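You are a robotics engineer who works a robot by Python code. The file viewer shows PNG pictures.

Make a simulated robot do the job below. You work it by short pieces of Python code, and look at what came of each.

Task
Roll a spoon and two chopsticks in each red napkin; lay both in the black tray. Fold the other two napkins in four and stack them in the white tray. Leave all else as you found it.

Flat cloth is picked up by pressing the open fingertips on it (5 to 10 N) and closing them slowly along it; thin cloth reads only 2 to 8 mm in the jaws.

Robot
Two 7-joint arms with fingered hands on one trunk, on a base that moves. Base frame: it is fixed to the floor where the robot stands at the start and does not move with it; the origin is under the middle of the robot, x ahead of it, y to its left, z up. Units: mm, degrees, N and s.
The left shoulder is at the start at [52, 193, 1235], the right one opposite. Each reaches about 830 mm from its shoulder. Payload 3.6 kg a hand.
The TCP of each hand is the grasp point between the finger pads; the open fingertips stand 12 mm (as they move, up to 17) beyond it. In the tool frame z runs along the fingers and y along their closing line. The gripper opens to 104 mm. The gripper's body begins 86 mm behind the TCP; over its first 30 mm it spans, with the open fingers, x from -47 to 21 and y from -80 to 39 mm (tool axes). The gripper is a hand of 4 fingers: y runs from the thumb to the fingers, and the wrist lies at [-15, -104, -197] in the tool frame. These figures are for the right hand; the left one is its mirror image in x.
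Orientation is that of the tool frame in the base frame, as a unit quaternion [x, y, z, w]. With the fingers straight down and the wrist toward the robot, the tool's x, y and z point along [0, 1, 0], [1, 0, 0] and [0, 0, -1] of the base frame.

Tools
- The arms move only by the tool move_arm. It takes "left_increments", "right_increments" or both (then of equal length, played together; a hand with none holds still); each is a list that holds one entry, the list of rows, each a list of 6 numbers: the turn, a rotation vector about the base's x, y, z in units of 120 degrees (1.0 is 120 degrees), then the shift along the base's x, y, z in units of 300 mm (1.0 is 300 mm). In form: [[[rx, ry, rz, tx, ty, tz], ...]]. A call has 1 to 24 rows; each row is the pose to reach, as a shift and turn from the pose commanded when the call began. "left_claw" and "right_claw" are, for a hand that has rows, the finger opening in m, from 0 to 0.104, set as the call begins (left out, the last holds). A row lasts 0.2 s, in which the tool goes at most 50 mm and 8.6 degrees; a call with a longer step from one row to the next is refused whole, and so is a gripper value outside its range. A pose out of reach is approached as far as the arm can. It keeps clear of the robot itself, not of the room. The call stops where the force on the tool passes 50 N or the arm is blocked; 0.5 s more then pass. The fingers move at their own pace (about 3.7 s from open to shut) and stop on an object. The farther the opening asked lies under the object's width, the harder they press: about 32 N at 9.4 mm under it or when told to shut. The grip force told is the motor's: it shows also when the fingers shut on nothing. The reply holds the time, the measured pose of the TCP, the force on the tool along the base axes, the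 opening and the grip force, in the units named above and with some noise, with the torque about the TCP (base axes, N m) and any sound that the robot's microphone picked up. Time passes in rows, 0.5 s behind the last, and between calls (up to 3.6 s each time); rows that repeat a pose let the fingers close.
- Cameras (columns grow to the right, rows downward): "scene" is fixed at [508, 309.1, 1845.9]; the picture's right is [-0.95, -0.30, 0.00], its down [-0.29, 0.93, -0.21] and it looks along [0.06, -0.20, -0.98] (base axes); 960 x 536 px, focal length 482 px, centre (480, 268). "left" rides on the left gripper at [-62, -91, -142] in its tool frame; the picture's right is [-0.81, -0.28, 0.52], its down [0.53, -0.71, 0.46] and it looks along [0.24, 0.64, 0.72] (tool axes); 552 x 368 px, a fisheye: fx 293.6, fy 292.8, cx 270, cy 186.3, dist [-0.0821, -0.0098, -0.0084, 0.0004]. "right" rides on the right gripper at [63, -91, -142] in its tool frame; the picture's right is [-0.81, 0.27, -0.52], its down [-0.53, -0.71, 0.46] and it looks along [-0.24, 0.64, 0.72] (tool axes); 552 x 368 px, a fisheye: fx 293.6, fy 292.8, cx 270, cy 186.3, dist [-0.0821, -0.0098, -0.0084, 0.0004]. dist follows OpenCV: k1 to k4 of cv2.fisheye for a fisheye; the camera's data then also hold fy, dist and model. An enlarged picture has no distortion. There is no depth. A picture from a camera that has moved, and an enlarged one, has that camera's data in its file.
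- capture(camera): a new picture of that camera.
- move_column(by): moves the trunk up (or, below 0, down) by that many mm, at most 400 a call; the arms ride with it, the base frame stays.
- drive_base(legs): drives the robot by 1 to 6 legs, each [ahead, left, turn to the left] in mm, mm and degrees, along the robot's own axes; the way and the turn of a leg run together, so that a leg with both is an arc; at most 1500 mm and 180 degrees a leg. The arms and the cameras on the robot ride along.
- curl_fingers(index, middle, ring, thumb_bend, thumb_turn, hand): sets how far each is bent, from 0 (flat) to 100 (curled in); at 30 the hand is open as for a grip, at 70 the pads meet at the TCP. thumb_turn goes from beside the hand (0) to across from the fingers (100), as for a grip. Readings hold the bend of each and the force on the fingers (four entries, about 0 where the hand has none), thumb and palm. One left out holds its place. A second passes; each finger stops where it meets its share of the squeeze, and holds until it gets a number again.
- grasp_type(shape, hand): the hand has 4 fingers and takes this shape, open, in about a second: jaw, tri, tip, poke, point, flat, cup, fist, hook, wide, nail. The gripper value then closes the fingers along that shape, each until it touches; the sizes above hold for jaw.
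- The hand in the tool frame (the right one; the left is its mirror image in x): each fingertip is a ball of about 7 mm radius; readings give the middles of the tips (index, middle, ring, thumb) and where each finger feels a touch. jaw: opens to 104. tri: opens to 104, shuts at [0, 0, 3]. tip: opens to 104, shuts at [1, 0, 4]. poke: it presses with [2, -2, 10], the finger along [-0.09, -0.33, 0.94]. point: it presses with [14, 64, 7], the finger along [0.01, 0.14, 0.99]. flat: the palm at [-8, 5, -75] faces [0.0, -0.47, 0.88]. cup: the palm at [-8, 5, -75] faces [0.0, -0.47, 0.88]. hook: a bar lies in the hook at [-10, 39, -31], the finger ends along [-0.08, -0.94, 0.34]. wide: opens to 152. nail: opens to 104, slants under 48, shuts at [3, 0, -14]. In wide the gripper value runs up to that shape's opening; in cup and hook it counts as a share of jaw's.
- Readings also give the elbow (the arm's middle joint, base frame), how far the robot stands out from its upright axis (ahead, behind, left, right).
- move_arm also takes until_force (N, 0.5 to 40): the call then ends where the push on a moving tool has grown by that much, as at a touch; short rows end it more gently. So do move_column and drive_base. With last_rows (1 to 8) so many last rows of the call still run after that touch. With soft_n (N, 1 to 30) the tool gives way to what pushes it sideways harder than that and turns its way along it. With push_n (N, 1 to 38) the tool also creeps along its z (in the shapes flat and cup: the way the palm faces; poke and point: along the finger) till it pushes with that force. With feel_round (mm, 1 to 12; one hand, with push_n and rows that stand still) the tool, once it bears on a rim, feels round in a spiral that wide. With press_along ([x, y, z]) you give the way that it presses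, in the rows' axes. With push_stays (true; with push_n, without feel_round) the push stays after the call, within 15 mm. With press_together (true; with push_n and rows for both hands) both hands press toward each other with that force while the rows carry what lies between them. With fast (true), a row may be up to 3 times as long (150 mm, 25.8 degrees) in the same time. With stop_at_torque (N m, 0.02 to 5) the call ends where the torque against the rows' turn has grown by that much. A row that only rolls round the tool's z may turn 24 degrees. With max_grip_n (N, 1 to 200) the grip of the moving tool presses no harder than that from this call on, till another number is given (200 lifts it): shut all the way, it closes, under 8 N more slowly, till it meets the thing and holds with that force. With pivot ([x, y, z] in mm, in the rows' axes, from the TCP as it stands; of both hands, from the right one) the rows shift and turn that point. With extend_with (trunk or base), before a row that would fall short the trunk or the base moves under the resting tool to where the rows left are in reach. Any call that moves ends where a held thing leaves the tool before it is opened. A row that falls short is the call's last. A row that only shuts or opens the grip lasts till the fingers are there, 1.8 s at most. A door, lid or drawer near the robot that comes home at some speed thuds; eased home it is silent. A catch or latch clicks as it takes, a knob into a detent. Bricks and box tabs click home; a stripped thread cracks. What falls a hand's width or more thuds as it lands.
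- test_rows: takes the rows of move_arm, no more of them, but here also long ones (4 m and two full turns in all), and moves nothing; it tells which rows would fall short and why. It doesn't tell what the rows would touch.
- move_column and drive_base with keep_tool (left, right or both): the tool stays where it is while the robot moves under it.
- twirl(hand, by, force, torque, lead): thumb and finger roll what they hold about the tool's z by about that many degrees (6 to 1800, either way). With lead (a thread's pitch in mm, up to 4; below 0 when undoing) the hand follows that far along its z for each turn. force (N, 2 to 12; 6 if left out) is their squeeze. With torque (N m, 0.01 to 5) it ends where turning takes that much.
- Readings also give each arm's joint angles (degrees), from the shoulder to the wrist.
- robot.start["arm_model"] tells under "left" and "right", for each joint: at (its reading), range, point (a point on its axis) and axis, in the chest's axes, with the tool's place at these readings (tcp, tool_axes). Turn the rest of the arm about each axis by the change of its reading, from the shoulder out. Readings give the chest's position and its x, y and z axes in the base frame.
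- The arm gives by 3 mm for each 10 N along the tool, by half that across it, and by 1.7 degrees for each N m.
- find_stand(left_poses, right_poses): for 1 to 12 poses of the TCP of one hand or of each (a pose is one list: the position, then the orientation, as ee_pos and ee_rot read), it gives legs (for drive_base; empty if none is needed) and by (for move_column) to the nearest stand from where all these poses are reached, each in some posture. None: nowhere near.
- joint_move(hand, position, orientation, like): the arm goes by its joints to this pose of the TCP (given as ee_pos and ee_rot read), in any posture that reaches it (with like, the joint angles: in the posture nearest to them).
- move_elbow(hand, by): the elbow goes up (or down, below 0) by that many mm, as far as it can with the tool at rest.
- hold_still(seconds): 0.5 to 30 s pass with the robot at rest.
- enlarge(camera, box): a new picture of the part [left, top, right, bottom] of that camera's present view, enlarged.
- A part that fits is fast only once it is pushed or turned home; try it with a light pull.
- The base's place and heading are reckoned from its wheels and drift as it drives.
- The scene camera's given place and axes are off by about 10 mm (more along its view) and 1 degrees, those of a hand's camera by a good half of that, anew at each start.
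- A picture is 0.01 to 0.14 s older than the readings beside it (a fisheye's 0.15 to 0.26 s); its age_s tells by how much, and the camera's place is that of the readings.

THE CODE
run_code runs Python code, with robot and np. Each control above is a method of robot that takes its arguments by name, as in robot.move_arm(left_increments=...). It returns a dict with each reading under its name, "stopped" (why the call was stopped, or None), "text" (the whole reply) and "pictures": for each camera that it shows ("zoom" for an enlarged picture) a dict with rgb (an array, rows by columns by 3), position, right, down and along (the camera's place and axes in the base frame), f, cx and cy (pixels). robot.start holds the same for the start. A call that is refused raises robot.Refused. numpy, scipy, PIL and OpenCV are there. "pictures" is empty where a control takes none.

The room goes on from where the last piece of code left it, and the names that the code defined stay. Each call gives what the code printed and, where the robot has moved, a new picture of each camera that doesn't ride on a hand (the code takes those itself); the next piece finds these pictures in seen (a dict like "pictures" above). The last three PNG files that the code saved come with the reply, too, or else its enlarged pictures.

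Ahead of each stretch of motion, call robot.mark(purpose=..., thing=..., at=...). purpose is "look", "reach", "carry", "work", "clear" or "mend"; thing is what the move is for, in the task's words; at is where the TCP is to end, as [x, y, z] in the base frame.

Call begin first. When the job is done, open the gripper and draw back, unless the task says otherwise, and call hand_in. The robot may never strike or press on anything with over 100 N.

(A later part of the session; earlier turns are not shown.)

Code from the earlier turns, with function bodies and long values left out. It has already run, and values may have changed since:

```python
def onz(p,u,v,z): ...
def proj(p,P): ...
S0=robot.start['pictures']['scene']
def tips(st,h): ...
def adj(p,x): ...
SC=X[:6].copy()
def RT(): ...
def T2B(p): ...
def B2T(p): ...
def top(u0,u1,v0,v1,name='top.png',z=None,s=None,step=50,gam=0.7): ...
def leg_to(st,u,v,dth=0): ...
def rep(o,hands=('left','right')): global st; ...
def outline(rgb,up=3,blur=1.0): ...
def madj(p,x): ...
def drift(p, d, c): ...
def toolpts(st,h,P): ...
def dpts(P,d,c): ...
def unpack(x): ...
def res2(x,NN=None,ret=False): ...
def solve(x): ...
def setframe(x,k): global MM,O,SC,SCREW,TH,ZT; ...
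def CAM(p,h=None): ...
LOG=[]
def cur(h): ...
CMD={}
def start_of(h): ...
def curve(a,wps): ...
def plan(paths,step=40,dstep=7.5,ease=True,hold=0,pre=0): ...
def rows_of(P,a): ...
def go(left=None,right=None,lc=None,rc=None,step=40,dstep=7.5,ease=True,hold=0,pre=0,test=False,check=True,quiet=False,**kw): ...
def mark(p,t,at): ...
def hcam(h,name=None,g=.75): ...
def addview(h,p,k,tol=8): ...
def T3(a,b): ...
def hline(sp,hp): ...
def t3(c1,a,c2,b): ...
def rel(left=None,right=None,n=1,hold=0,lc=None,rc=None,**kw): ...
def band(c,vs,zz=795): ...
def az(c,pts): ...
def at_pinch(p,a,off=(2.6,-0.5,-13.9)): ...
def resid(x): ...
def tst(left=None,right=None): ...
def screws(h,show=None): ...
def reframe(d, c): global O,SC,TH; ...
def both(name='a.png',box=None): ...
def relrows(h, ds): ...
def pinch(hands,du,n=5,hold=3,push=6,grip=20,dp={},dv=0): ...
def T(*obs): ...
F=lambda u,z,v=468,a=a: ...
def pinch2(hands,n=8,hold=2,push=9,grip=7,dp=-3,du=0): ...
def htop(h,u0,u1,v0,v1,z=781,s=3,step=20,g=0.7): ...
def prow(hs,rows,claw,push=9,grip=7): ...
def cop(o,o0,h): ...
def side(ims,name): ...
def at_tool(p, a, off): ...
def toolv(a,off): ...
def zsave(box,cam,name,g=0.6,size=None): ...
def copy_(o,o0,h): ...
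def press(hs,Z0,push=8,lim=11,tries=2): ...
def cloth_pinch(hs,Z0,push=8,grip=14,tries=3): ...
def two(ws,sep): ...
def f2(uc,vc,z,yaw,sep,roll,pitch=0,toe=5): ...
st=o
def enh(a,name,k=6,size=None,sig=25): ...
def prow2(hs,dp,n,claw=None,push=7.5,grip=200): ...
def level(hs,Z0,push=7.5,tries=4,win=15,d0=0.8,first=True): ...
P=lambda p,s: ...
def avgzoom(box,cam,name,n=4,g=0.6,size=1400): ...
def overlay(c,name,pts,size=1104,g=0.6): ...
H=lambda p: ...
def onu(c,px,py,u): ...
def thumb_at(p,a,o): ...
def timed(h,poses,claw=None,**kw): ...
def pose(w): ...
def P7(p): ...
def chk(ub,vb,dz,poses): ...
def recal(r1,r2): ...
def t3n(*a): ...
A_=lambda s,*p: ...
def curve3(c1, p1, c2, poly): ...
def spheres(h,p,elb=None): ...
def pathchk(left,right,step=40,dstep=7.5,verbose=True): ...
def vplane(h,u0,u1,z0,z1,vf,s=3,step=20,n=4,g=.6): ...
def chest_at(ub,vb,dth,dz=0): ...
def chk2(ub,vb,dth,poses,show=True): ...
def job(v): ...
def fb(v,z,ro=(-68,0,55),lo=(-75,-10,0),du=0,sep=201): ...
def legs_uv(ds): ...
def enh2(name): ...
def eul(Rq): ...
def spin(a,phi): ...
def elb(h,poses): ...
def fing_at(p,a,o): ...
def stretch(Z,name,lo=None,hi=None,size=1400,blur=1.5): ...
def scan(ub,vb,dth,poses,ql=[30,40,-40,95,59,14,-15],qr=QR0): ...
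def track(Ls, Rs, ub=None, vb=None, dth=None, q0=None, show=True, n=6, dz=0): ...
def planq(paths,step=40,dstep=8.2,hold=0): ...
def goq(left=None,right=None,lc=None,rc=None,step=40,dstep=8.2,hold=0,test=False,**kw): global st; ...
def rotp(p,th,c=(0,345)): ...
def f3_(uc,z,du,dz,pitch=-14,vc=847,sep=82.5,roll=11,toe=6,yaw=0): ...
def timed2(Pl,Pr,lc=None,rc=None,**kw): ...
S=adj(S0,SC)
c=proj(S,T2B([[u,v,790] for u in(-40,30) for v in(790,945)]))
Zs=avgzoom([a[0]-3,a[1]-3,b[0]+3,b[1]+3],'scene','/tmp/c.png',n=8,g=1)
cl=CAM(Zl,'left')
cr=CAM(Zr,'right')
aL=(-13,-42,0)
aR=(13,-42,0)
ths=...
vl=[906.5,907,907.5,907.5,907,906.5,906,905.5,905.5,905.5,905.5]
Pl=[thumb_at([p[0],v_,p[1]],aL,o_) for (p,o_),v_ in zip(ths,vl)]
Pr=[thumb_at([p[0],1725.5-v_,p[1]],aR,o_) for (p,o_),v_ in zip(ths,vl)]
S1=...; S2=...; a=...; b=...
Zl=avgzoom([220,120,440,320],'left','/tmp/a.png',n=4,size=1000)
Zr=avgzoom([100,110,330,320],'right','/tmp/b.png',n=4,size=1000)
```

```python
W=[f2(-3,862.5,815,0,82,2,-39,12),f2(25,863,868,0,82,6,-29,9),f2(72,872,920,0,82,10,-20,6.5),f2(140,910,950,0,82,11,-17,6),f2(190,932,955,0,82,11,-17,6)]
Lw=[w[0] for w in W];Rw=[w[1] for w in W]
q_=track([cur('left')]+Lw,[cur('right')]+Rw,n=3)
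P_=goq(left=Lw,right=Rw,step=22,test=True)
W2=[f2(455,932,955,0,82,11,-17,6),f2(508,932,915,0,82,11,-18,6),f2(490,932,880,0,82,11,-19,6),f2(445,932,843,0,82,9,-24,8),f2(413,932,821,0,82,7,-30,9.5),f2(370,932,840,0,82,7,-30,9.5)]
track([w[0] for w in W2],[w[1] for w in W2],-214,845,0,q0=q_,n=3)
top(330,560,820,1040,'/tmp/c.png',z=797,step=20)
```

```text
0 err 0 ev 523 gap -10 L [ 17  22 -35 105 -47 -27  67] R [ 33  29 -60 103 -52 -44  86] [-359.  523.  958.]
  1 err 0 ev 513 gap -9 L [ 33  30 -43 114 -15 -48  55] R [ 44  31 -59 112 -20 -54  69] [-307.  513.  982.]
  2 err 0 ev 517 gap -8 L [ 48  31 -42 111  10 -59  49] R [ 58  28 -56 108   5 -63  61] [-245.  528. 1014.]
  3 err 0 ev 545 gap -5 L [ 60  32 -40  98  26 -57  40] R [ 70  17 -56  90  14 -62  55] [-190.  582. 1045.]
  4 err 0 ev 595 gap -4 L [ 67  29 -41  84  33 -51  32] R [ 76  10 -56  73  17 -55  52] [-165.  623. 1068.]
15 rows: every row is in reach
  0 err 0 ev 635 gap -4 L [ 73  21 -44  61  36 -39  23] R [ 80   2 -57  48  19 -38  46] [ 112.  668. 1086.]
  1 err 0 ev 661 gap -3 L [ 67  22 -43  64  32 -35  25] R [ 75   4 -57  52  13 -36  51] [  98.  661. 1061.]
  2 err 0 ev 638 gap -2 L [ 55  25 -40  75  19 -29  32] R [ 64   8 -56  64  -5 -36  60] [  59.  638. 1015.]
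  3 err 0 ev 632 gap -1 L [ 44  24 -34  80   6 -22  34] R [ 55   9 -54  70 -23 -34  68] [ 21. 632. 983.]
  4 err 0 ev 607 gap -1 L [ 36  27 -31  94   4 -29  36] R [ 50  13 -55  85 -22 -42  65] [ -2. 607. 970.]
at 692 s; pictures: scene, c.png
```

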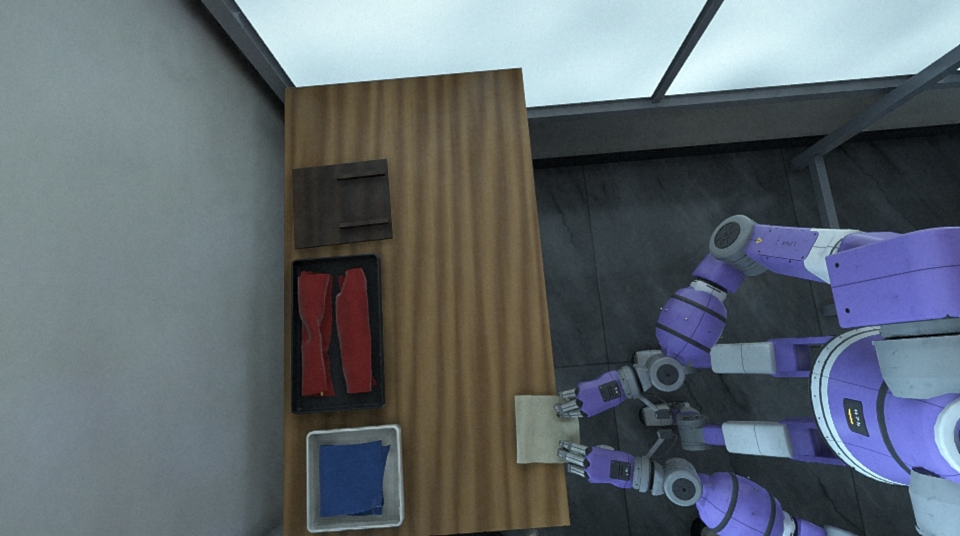

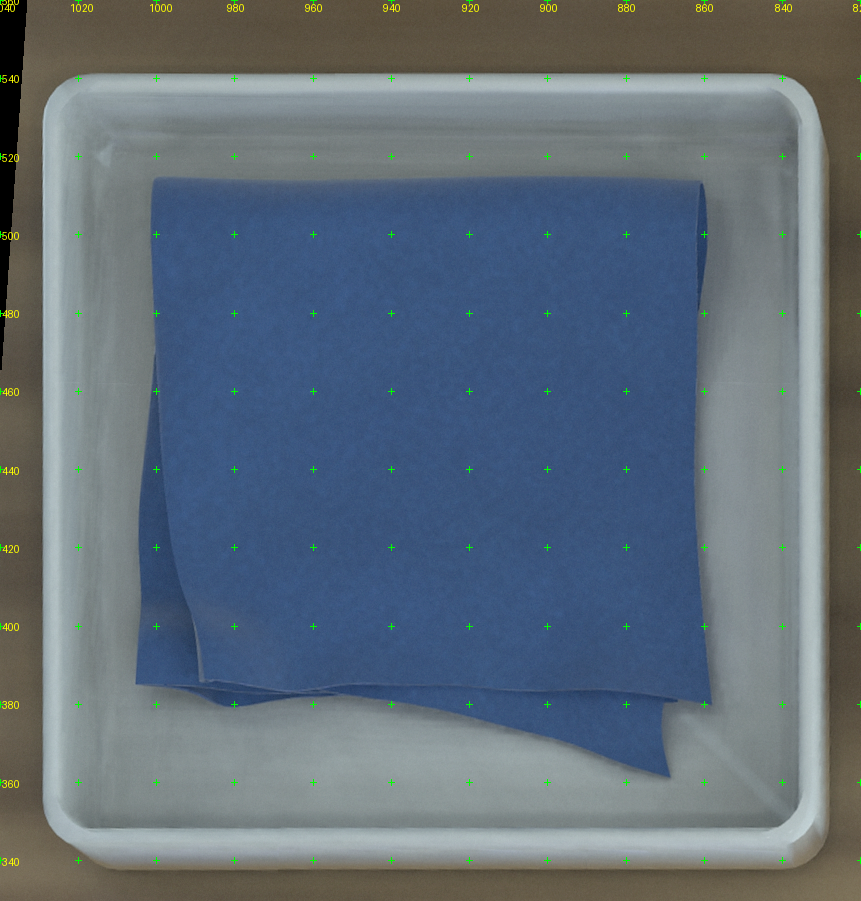

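```python
mark('carry','beige napkin: to the white tray',[190,932,955])
goq(left=Lw,right=Rw,step=22)
Zl=avgzoom([220,140,440,360],'left','/tmp/a.png',n=3,size=1000)
Zr=avgzoom([90,130,320,350],'right','/tmp/b.png',n=3,size=1000)
print(leg_to(st,-216,845,0))
```

```text
t 695.2 stopped: None base [-479.4  842.1] -0.2
  left [189.8 972.6 954.7] [ -6.  -16.9 -10.9] F [-0.  -0.9 -0.5] open 0.0 grip 11.6 ff [0.1, 0.0, 0.0, 0.0, 0.1, 0.1] q [ 66.  29. -39.  84.  32. -52.  31.]
  right [190.1 891.1 954.8] [  6.3 -16.9  11. ] F [ 0.1  0.3 -0.5] open 0.0 grip 12.4 ff [0.0, 0.0, 0.0, 0.1, 0.0, 0.0] q [ 76.   9. -55.  73.  17. -56.  51.]
  > left joints allow a turn about the tool's z of: [80.0, -70.0]
  > right joints allow a turn about the tool's z of: [80.0, -40.0]
  > stops so far: 1
[263.427494138546, 3.3867359476662475, 0.23194691425098313]
at 695 s; pictures: scene, a.png, b.png
```

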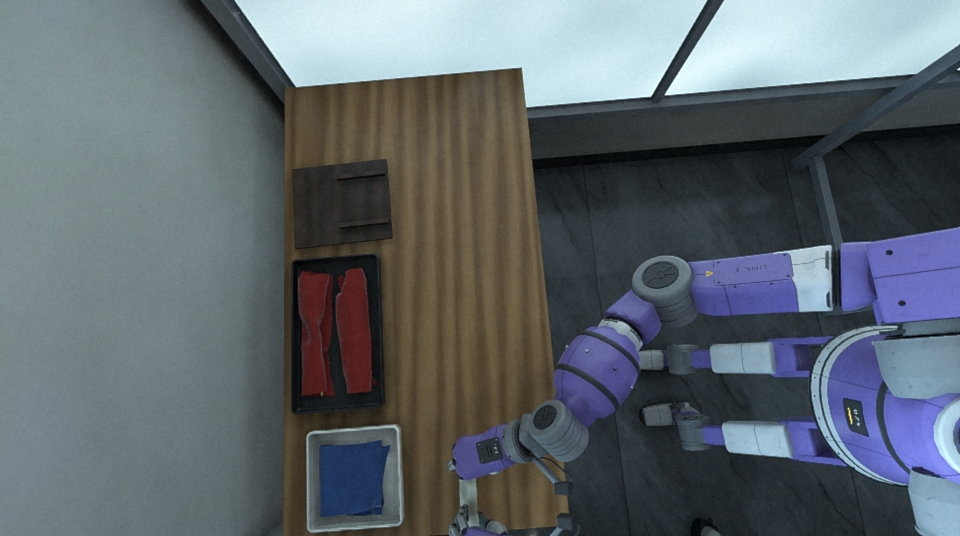

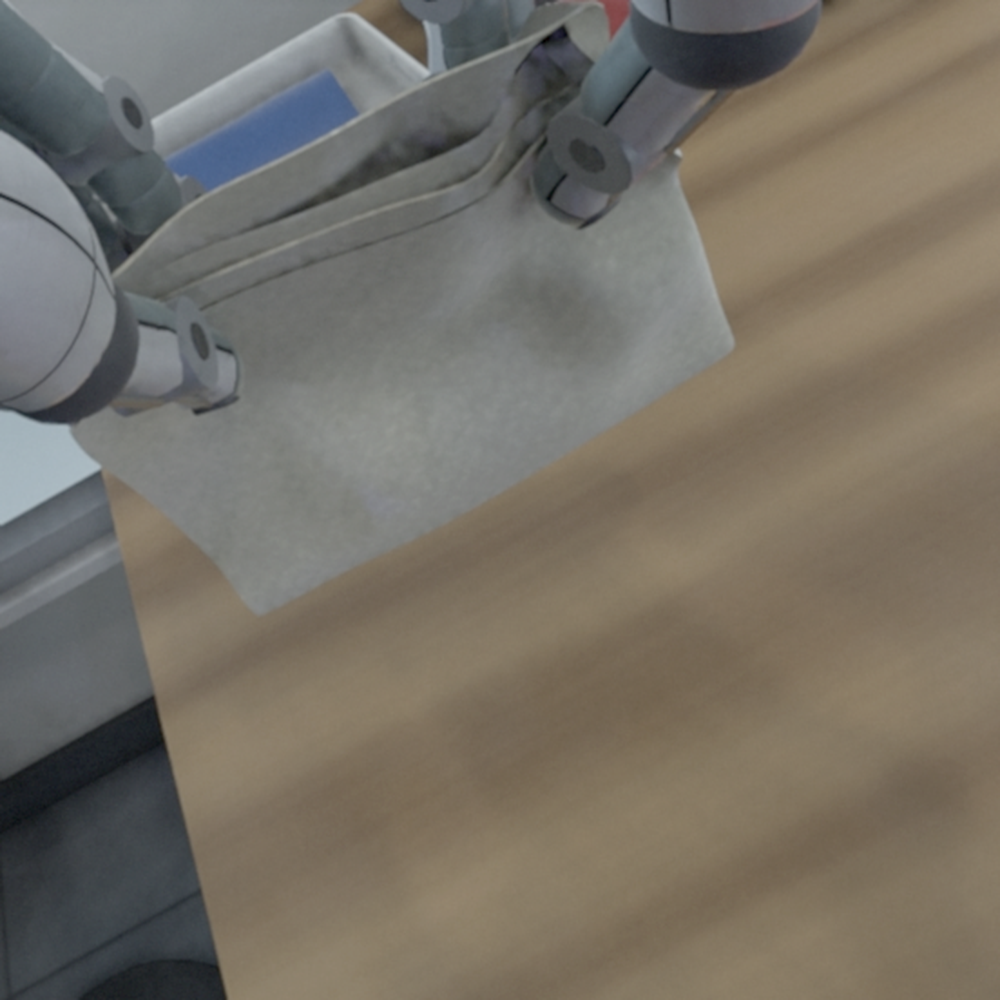

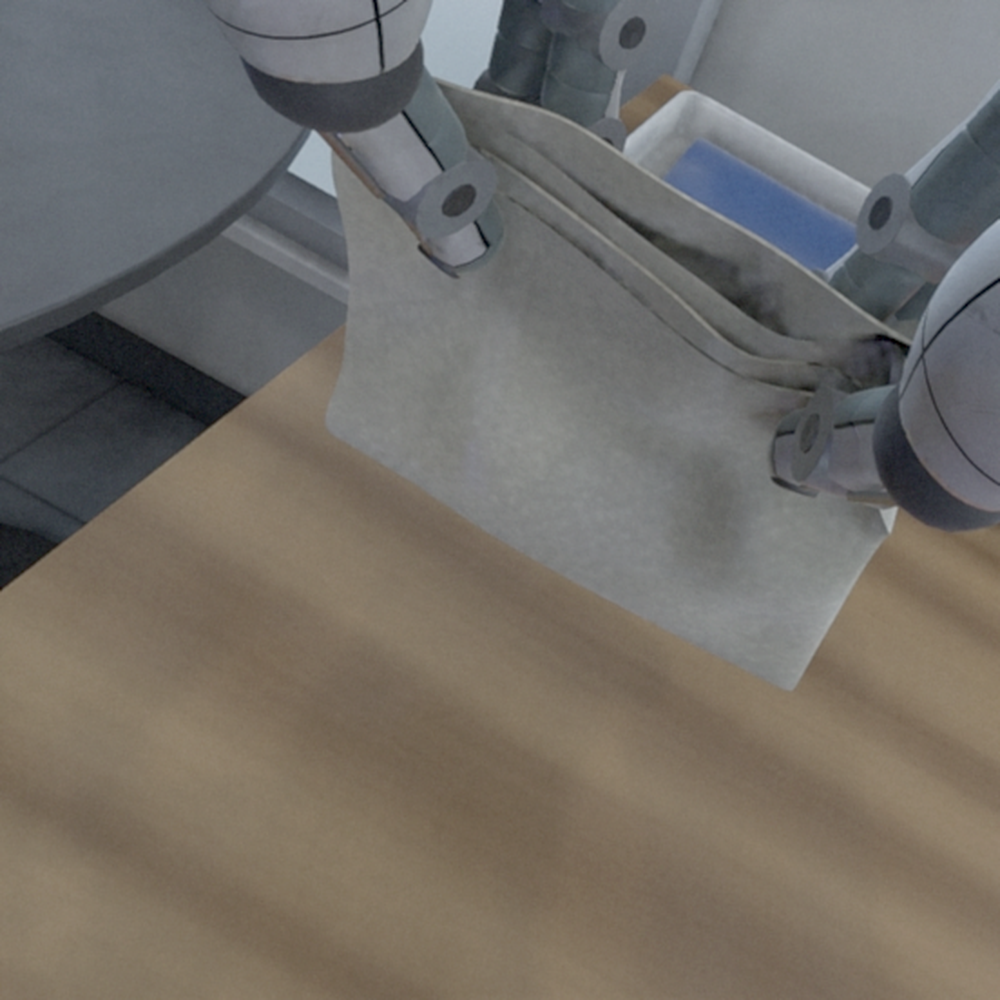

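```python
cl=CAM(Zl,'left');cr=CAM(Zr,'right')
A1=t3(cl,A_(.552,260,614),cr,A_(.552,326,428));A2=t3(cl,A_(.552,734,346),cr,A_(.552,792,690));print(A1,A2)
assert min(A1[0][2],A2[0][2])>830
mark('carry','beige napkin: to the white tray',[453,935,955])
o=robot.drive_base(legs=[leg_to(st,-216,845,0)]);LOG.append(o);CMD.clear();rep(o,['left','right'])
r1=screws('left');r2=screws('right')
Zl=avgzoom([220,140,440,360],'left','/tmp/a.png',n=3,size=1000)
Zr=avgzoom([90,130,320,350],'right','/tmp/b.png',n=3,size=1000)
```

```text
(array([192.1, 994.7, 859.3]), [0.1, 0.1]) (array([190.6, 857.7, 860.9]), [0.2, 0.2])
t 697.6 stopped: None base [-221.6  848.2] 0.1
  left [448.2 980.8 954.9] [ -5.8 -17.  -11. ] F [ 0.  -1.1 -0.9] open 0.0 grip 12.0 ff [0.0, 0.0, 0.0, 0.0, 0.0, 0.0] q [ 66.  29. -39.  84.  32. -52.  31.]
  right [448.6 899.3 954.8] [  6.6 -17.   11. ] F [-0.1  0.4  0.2] open 0.0 grip 12.3 ff [0.1, 0.1, 0.1, 0.0, 0.0, 0.0] q [ 76.  10. -55.  74.  17. -56.  51.]
  > stops so far: 1
right seen - told [2.7 1.3 0. ] score 9.4 at [ 407.8  857.8 1065.2]
at 698 s; pictures: scene, a.png, b.png
```

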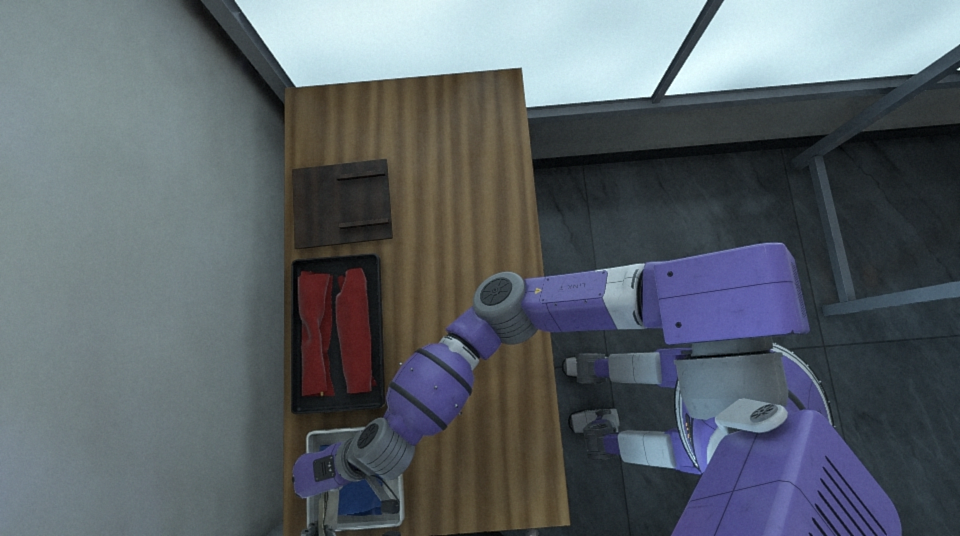

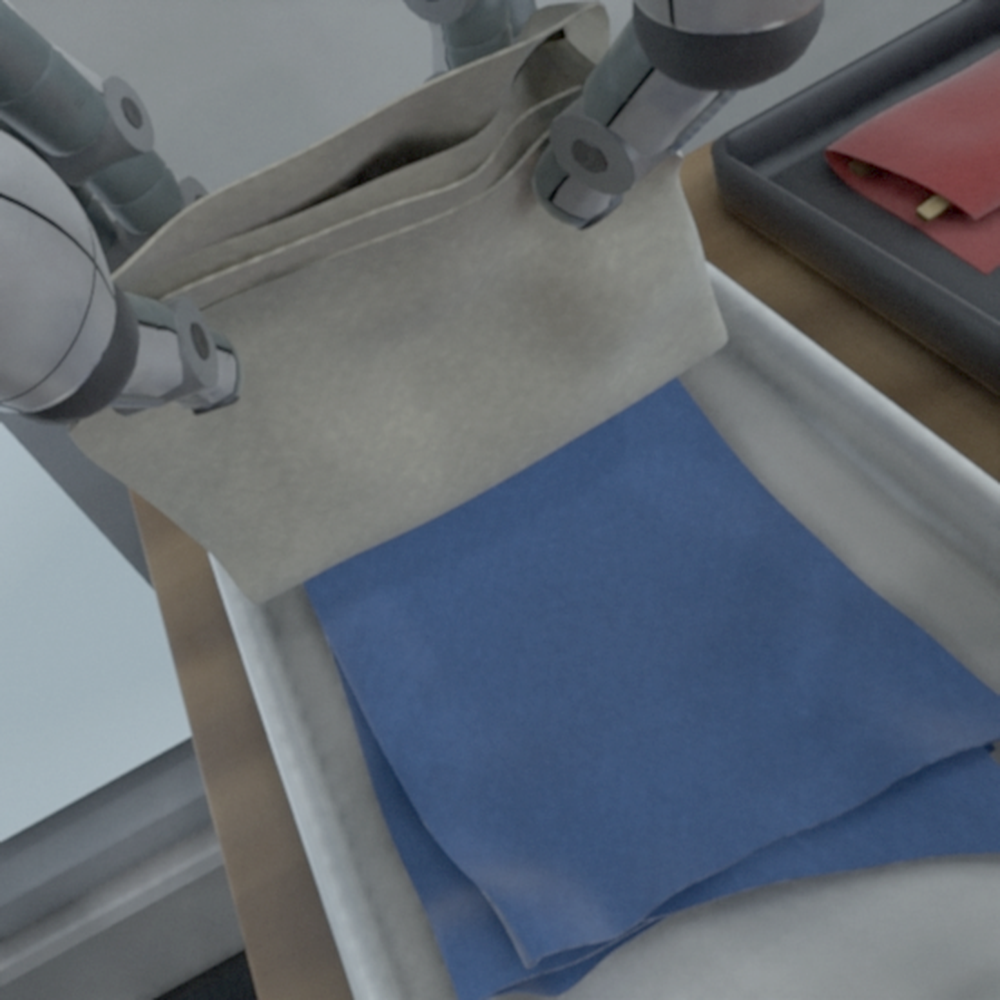

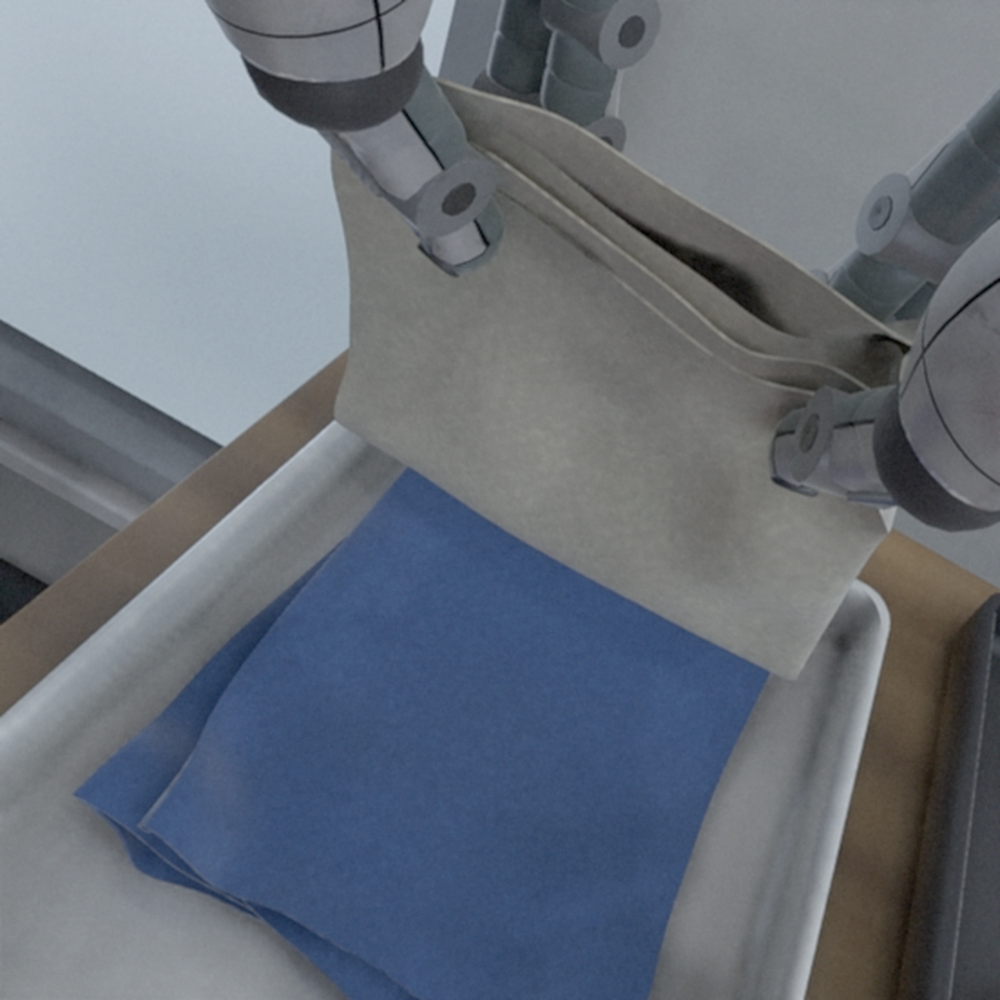

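```python
cl=CAM(Zl,'left');cr=CAM(Zr,'right')
print('blue near-left top corner',t3(cl,A_(.552,530,966),cr,A_(.552,140,828)))
print('beige',t3(cl,A_(.552,260,604),cr,A_(.552,335,418)),t3(cl,A_(.552,728,340),cr,A_(.552,794,681)))
for c_,ps in ((cl,[(303,583),(678,380),(800,520),(997,720)]),(cr,[(408,468),(768,673),(700,850),(655,1000)])):
    for p in ps: print(p,[B2T(onz(c_,*A_(.552,*p),z)).round(1) for z in (792,798)])
top(330,560,820,1040,'/tmp/c.png',z=797,step=20)
```

```text
blue near-left top corner (array([380.9, 984.5, 802. ]), [0.1, 0.1])
beige (array([ 451.9, 1002. ,  861.8]), [0.5, 0.5]) (array([452.5, 865.8, 860.3]), [0.3, 0.3])
(303, 583) [array([496.2, 999.3, 792. ]), array([492.3, 998.5, 798. ])]
(678, 380) [array([494.1, 857.6, 792. ]), array([490.3, 859.8, 798. ])]
(800, 520) [array([438.8, 862.9, 792. ]), array([436.1, 864.9, 798. ])]
(997, 720) [array([381.9, 864.3, 792. ]), array([380.4, 866.3, 798. ])]
(408, 468) [array([495.4, 999.3, 792. ]), array([491.5, 997.6, 798. ])]
(768, 673) [array([494.4, 858.4, 792. ]), array([490.5, 859.6, 798. ])]
(700, 850) [array([436.8, 860.1, 792. ]), array([434.2, 861.4, 798. ])]
(655, 1000) [array([402. , 858.2, 792. ]), array([400.2, 859.4, 798. ])]
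at 698 s; pictures: c.png
```

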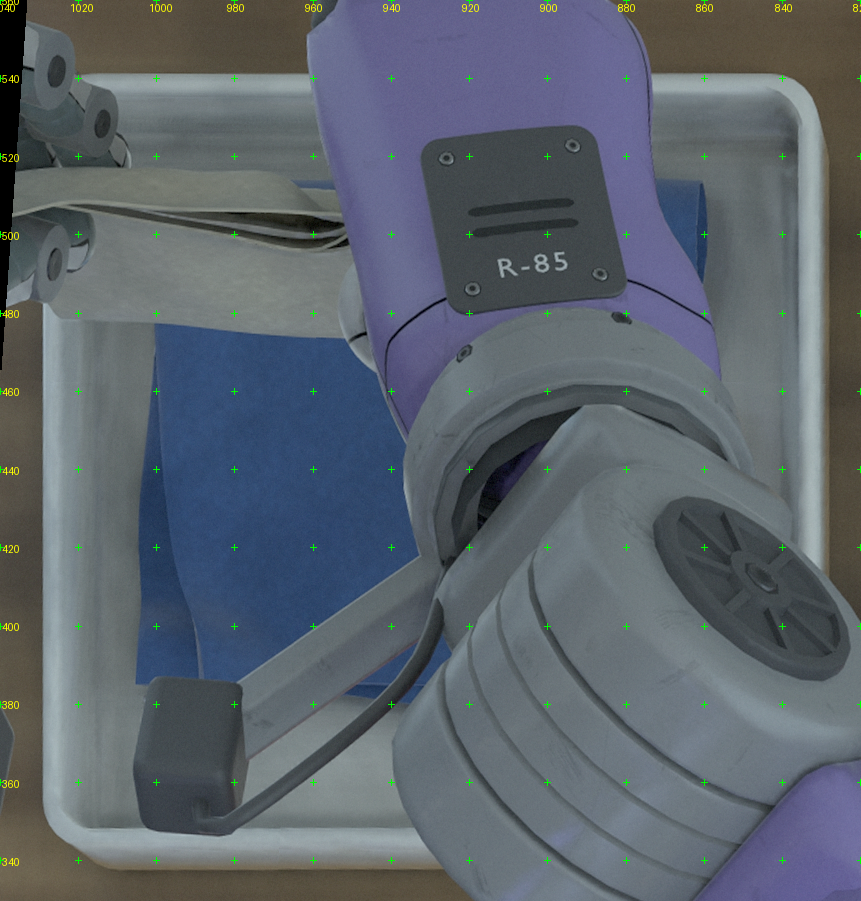

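```python
W=[f2(484,936,935,0,82,11,-17,6),f2(501,935,902,0,82,11,-18,6),f2(495,935,888,0,82,11,-18.5,6),f2(471,935,878,0,82,10,-21,7),f2(441,935,859,0,82,9,-25,8),f2(420,935,837,0,82,7.5,-29,9.5),f2(410,935,821,0,82,6,-32,10.5)]
Lw=[w[0] for w in W];Rw=[w[1] for w in W]
track([cur('left')]+Lw,[cur('right')]+Rw,n=2)
mark('carry','beige napkin: lay it on the blue one in the white tray',[410,935,821])
goq(left=Lw,right=Rw,step=12)
print(B2T(tips(st,'left')).round(1),B2T(tips(st,'right')).round(1))
Zl=avgzoom([220,120,440,340],'left','/tmp/a.png',n=3,size=1000)
Zr=avgzoom([90,110,320,330],'right','/tmp/b.png',n=3,size=1000)
top(330,560,820,1040,'/tmp/c.png',z=803,step=20)
```

```text
0 err 0 ev 640 gap -4 L [ 71  24 -41  70  35 -46  25] R [ 79   5 -55  59  19 -47  47] [ 103.  653. 1079.]
  1 err 0 ev 662 gap -3 L [ 71  20 -42  59  36 -37  21] R [ 79   1 -56  46  18 -37  46] [ 104.  674. 1081.]
  2 err 0 ev 672 gap -3 L [ 69  20 -42  60  35 -36  21] R [ 77   2 -56  47  15 -36  48] [  99.  672. 1072.]
  3 err 0 ev 652 gap -3 L [ 63  23 -41  69  28 -35  26] R [ 72   6 -56  58   7 -38  53] [  82.  652. 1046.]
  4 err 0 ev 637 gap -2 L [ 55  25 -38  77  20 -31  30] R [ 64   8 -55  67  -5 -38  59] [  54.  637. 1015.]
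  5 err 0 ev 633 gap 0 L [ 48  25 -35  80  12 -25  31] R [ 58   9 -54  70 -17 -35  64] [ 29. 633. 992.]
  6 err 0 ev 635 gap 1 L [ 43  23 -32  79   6 -20  31] R [ 54   8 -52  69 -27 -32  68] [ 12. 638. 979.]
t 702.3 stopped: None base [-221.3  848.2] 0.1
  left [410.  976.2 821.1] [-10.3 -32.   -5.9] F [-0.2 -1.3 -0.6] open 0.0 grip 11.6 ff [0.1, 0.1, 0.0, 0.0, 0.0, 0.0] q [ 43.  22. -31.  79.   6. -20.  30.]
  right [410.  894.3 821.2] [ 10.6 -32.    6.2] F [ 0.1  0.7 -0.2] open 0.0 grip 11.9 ff [0.0, 0.0, 0.0, 0.1, 0.0, 0.0] q [ 53.   8. -52.  69. -27. -31.  68.]
  > left joints allow a turn about the tool's z of: [130.0, -60.0]
  > right joints allow a turn about the tool's z of: [70.0, -110.0]
  > stops so far: 1
[[ 417.8  965.3  824. ]
 [ 422.5  982.3  819.8]
 [ 379.4 1014.1  871.2]
 [ 408.2  975.7  814.9]] [[413.6 905.  819.5]
 [418.4 888.7 818. ]
 [379.8 855.9 872.7]
 [403.4 894.  813.1]]
at 702 s; pictures: scene, a.png, b.png, c.png
```

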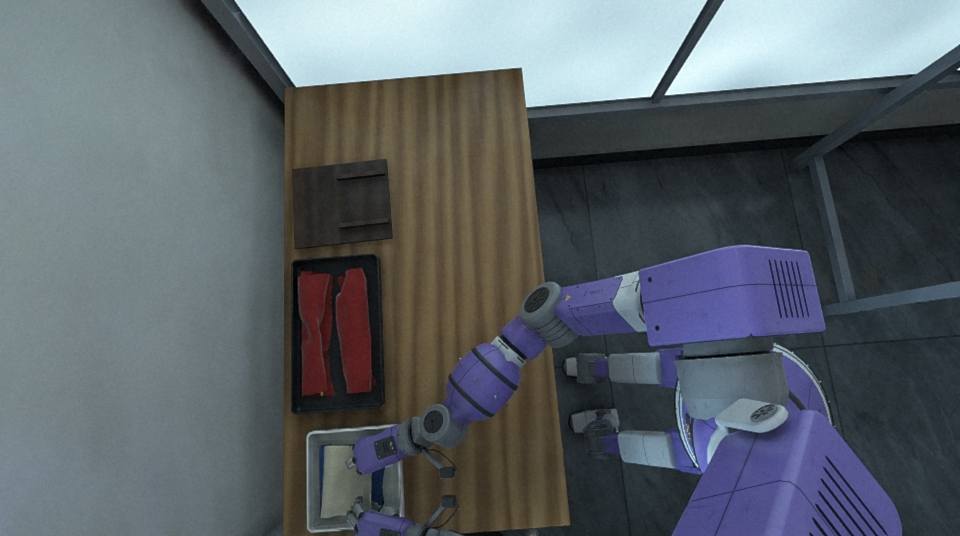

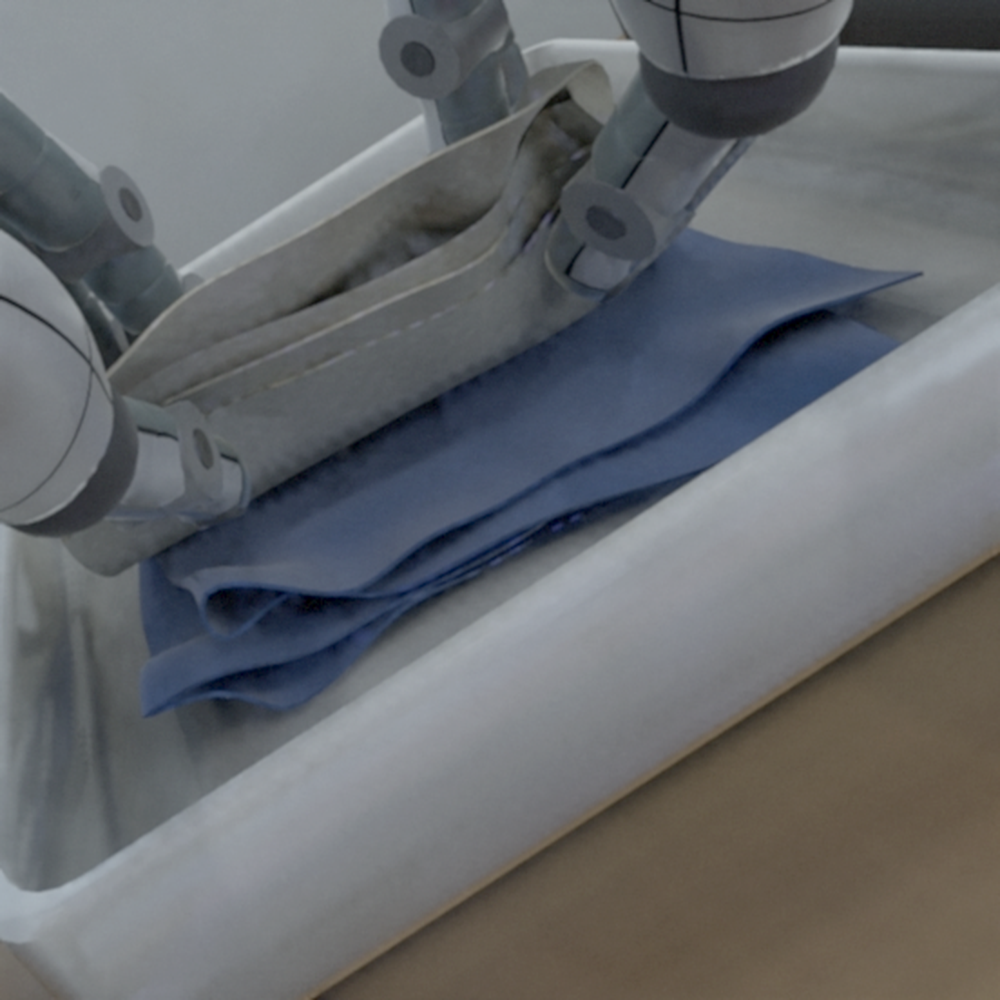

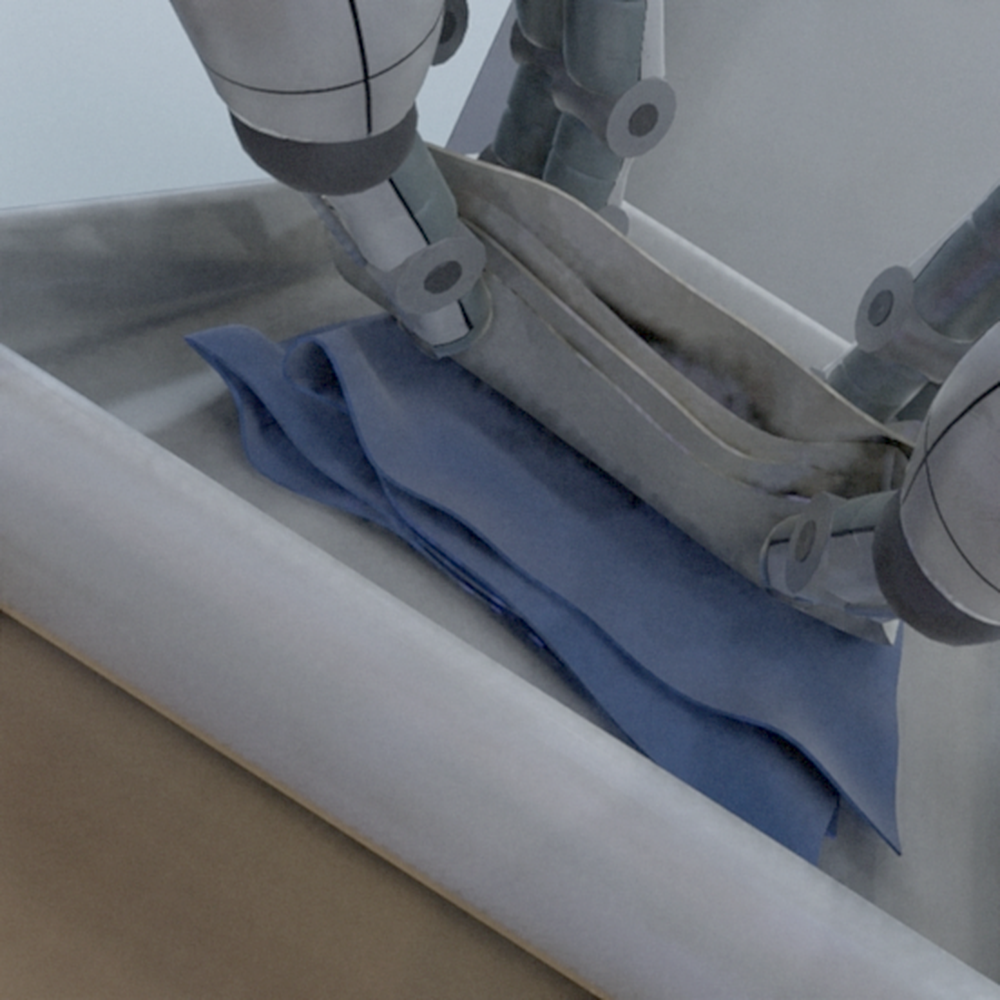

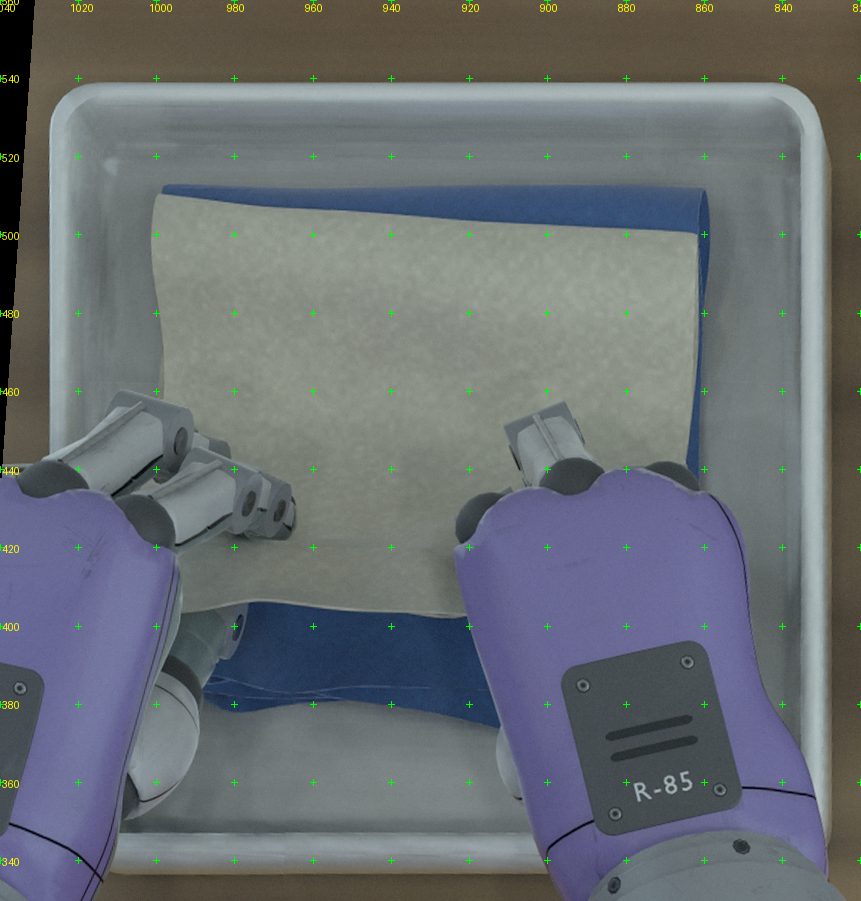

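```python
seq=[(405,812.5,-33,2),(402,811.5,-34,6),(398,811.5,-34,11),(392,813.5,-34,16),(385,817,-34,18),(377,821,-34,18),(368,826,-33,18),(357,833,-32,18),(342,843,-30,18),(324,854,-28,18),(305,864,-26,18),(290,871,-25,18),(283,874,-25,18)]
Pl=[thumb_at([u_+(3 if i<4 else 1),976+i*.6,z_+1],(-10.5,a,-6),o_) for i,(u_,z_,a,o_) in enumerate(seq)];Pr=[thumb_at([u_,894-i*.8,z_],(10.5,a,6),o_) for i,(u_,z_,a,o_) in enumerate(seq)]
print(np.round(Pl[0],1),np.round(Pr[0],1),np.round(Pl[-1],1))
mark('clear','beige napkin: let go in the white tray',[298,935,883])
timed2(Pl,Pr,18,18)
Zl=avgzoom([220,100,440,300],'left','/tmp/a.png',n=3,size=1000)
Zr=avgzoom([110,100,330,300],'right','/tmp/b.png',n=3,size=1000)
top(330,560,820,1040,'/tmp/c.png',z=803,step=20)
```

```text
[414.4 975.1 820.7 -10.5 -33.   -6. ] [411.4 894.9 819.7  10.5 -33.    6. ] [298.4 980.8 884.6 -10.5 -25.   -6. ]
t 705.5 stopped: None base [-221.4  848.2] 0.1
  left [298.7 980.6 884.7] [-10.5 -25.   -5.7] F [-0.1  0.  -0.4] open 18.7 grip 0.0 ff [0.0, 0.1, 0.0, 0.0, 0.0, 0.0] q [ 29.  34. -27. 115.   8. -46.  35.]
  right [297.4 886.4 883.7] [ 10.4 -24.9   6.1] F [ 0.3 -0.2 -0.4] open 19.4 grip 0.1 ff [0.0, 0.0, 0.0, 0.1, 0.0, 0.0] q [ 46.  18. -55. 107. -13. -60.  56.]
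  > left joints allow a turn about the tool's z of: [40.0, -60.0]
  > right joints allow a turn about the tool's z of: [80.0, -70.0]
  > stops so far: 1
at 705 s; pictures: scene, a.png, b.png, c.png
```

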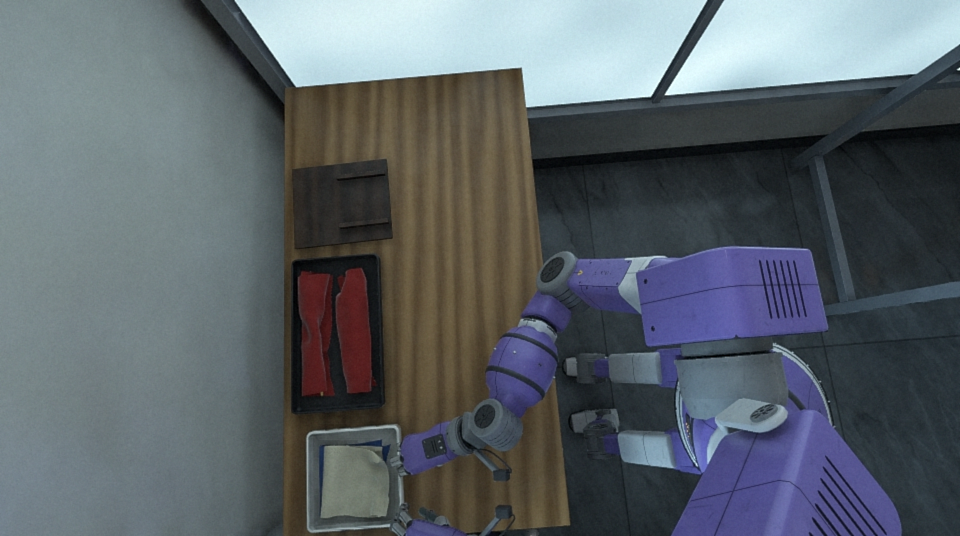

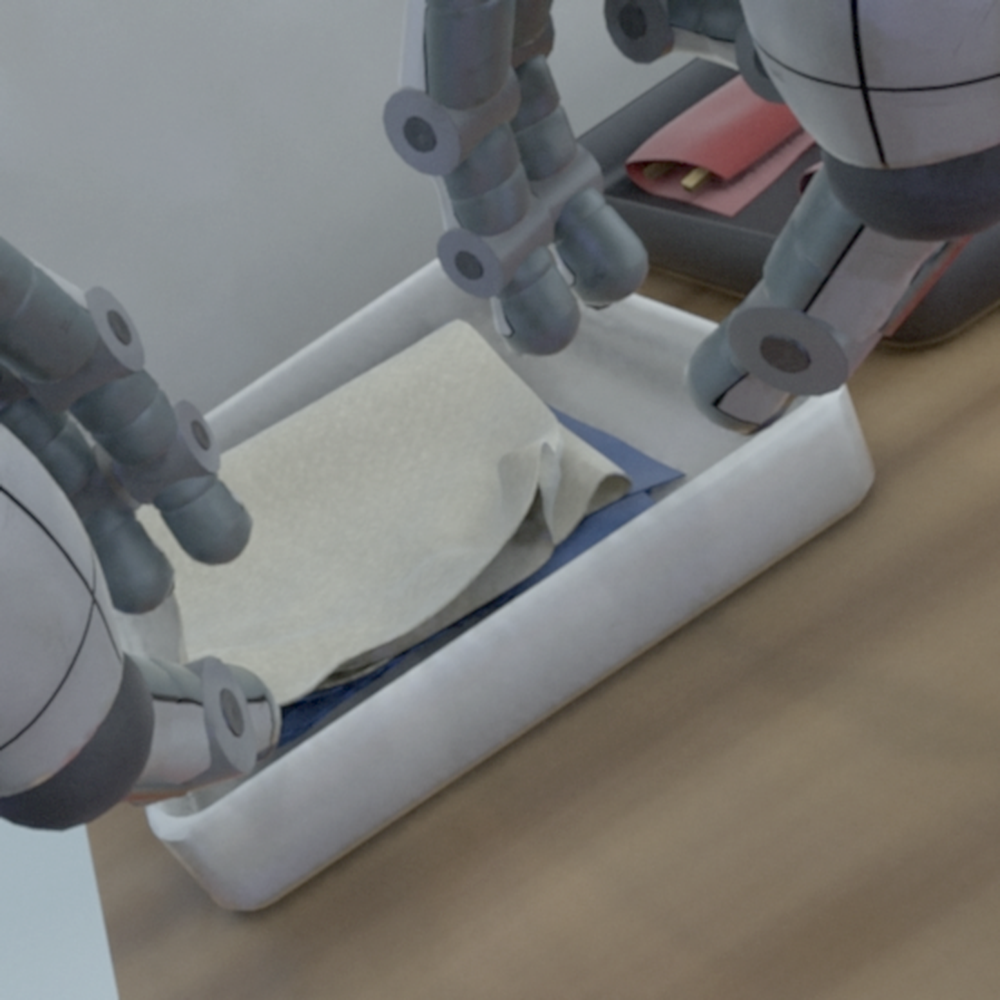

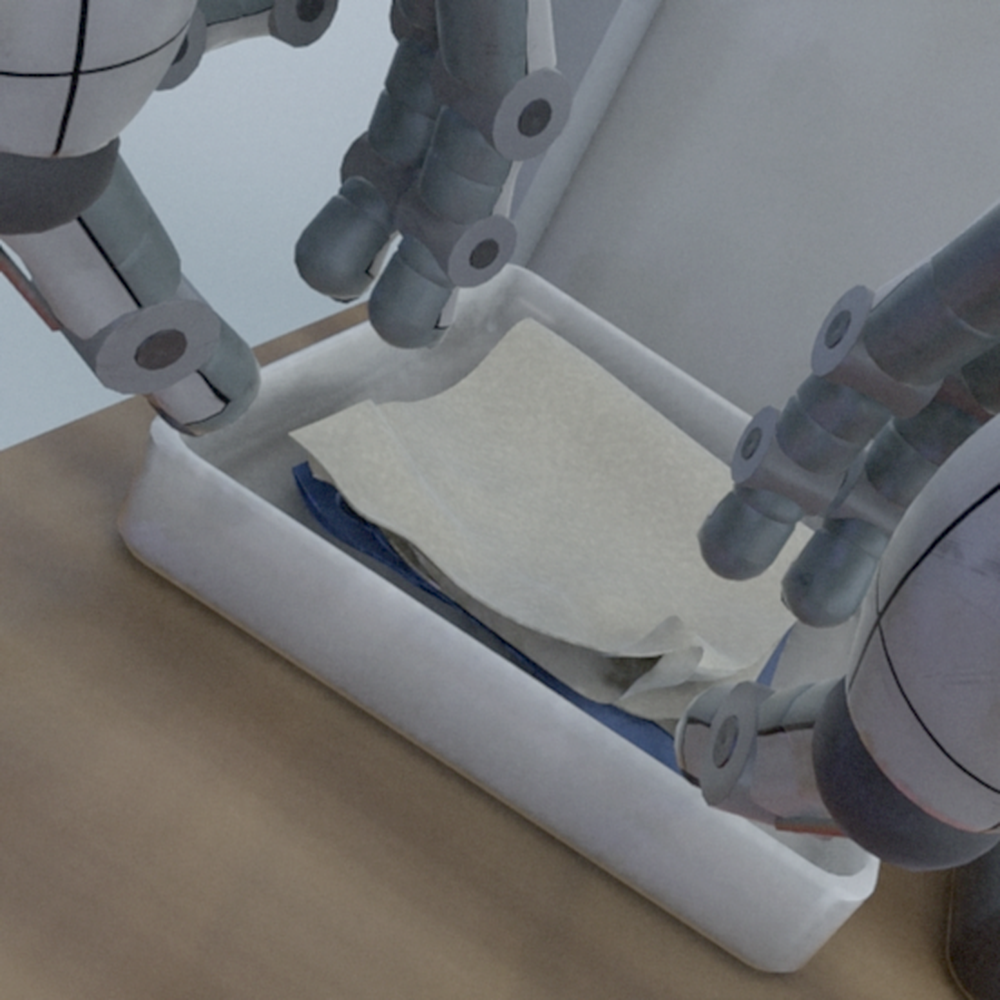

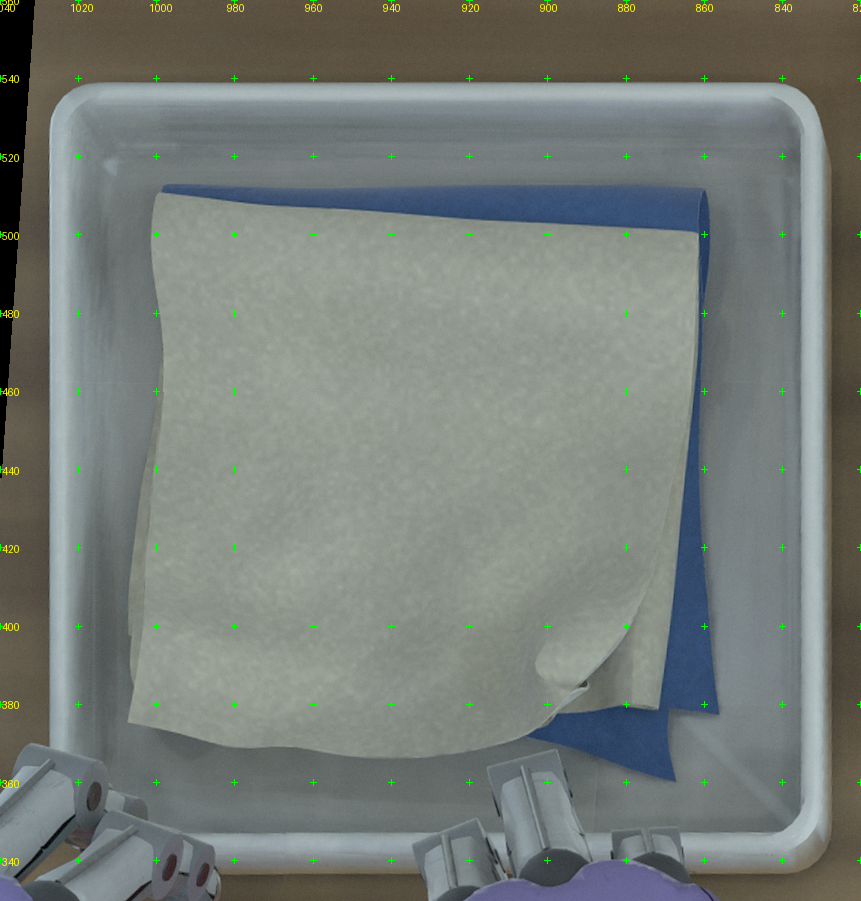

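```python
Zl=avgzoom([315,175,370,230],'left','/tmp/a.png',n=12,size=1000,g=.9)
Zr=avgzoom([228,212,283,267],'right','/tmp/b.png',n=12,size=1000,g=.9)
S=adj(S0,SC);c=proj(S,T2B([[u,v,810] for u in(360,420) for v in(860,920)]));a=c.min(0);b=c.max(0)
Zs=avgzoom([a[0]-3,a[1]-3,b[0]+3,b[1]+3],'scene','/tmp/c.png',n=10,g=1);stretch(Zs,'/tmp/c.png',size=1400,blur=2.5)
```

```text
at 705 s; pictures: a.png, b.png, c.png
```

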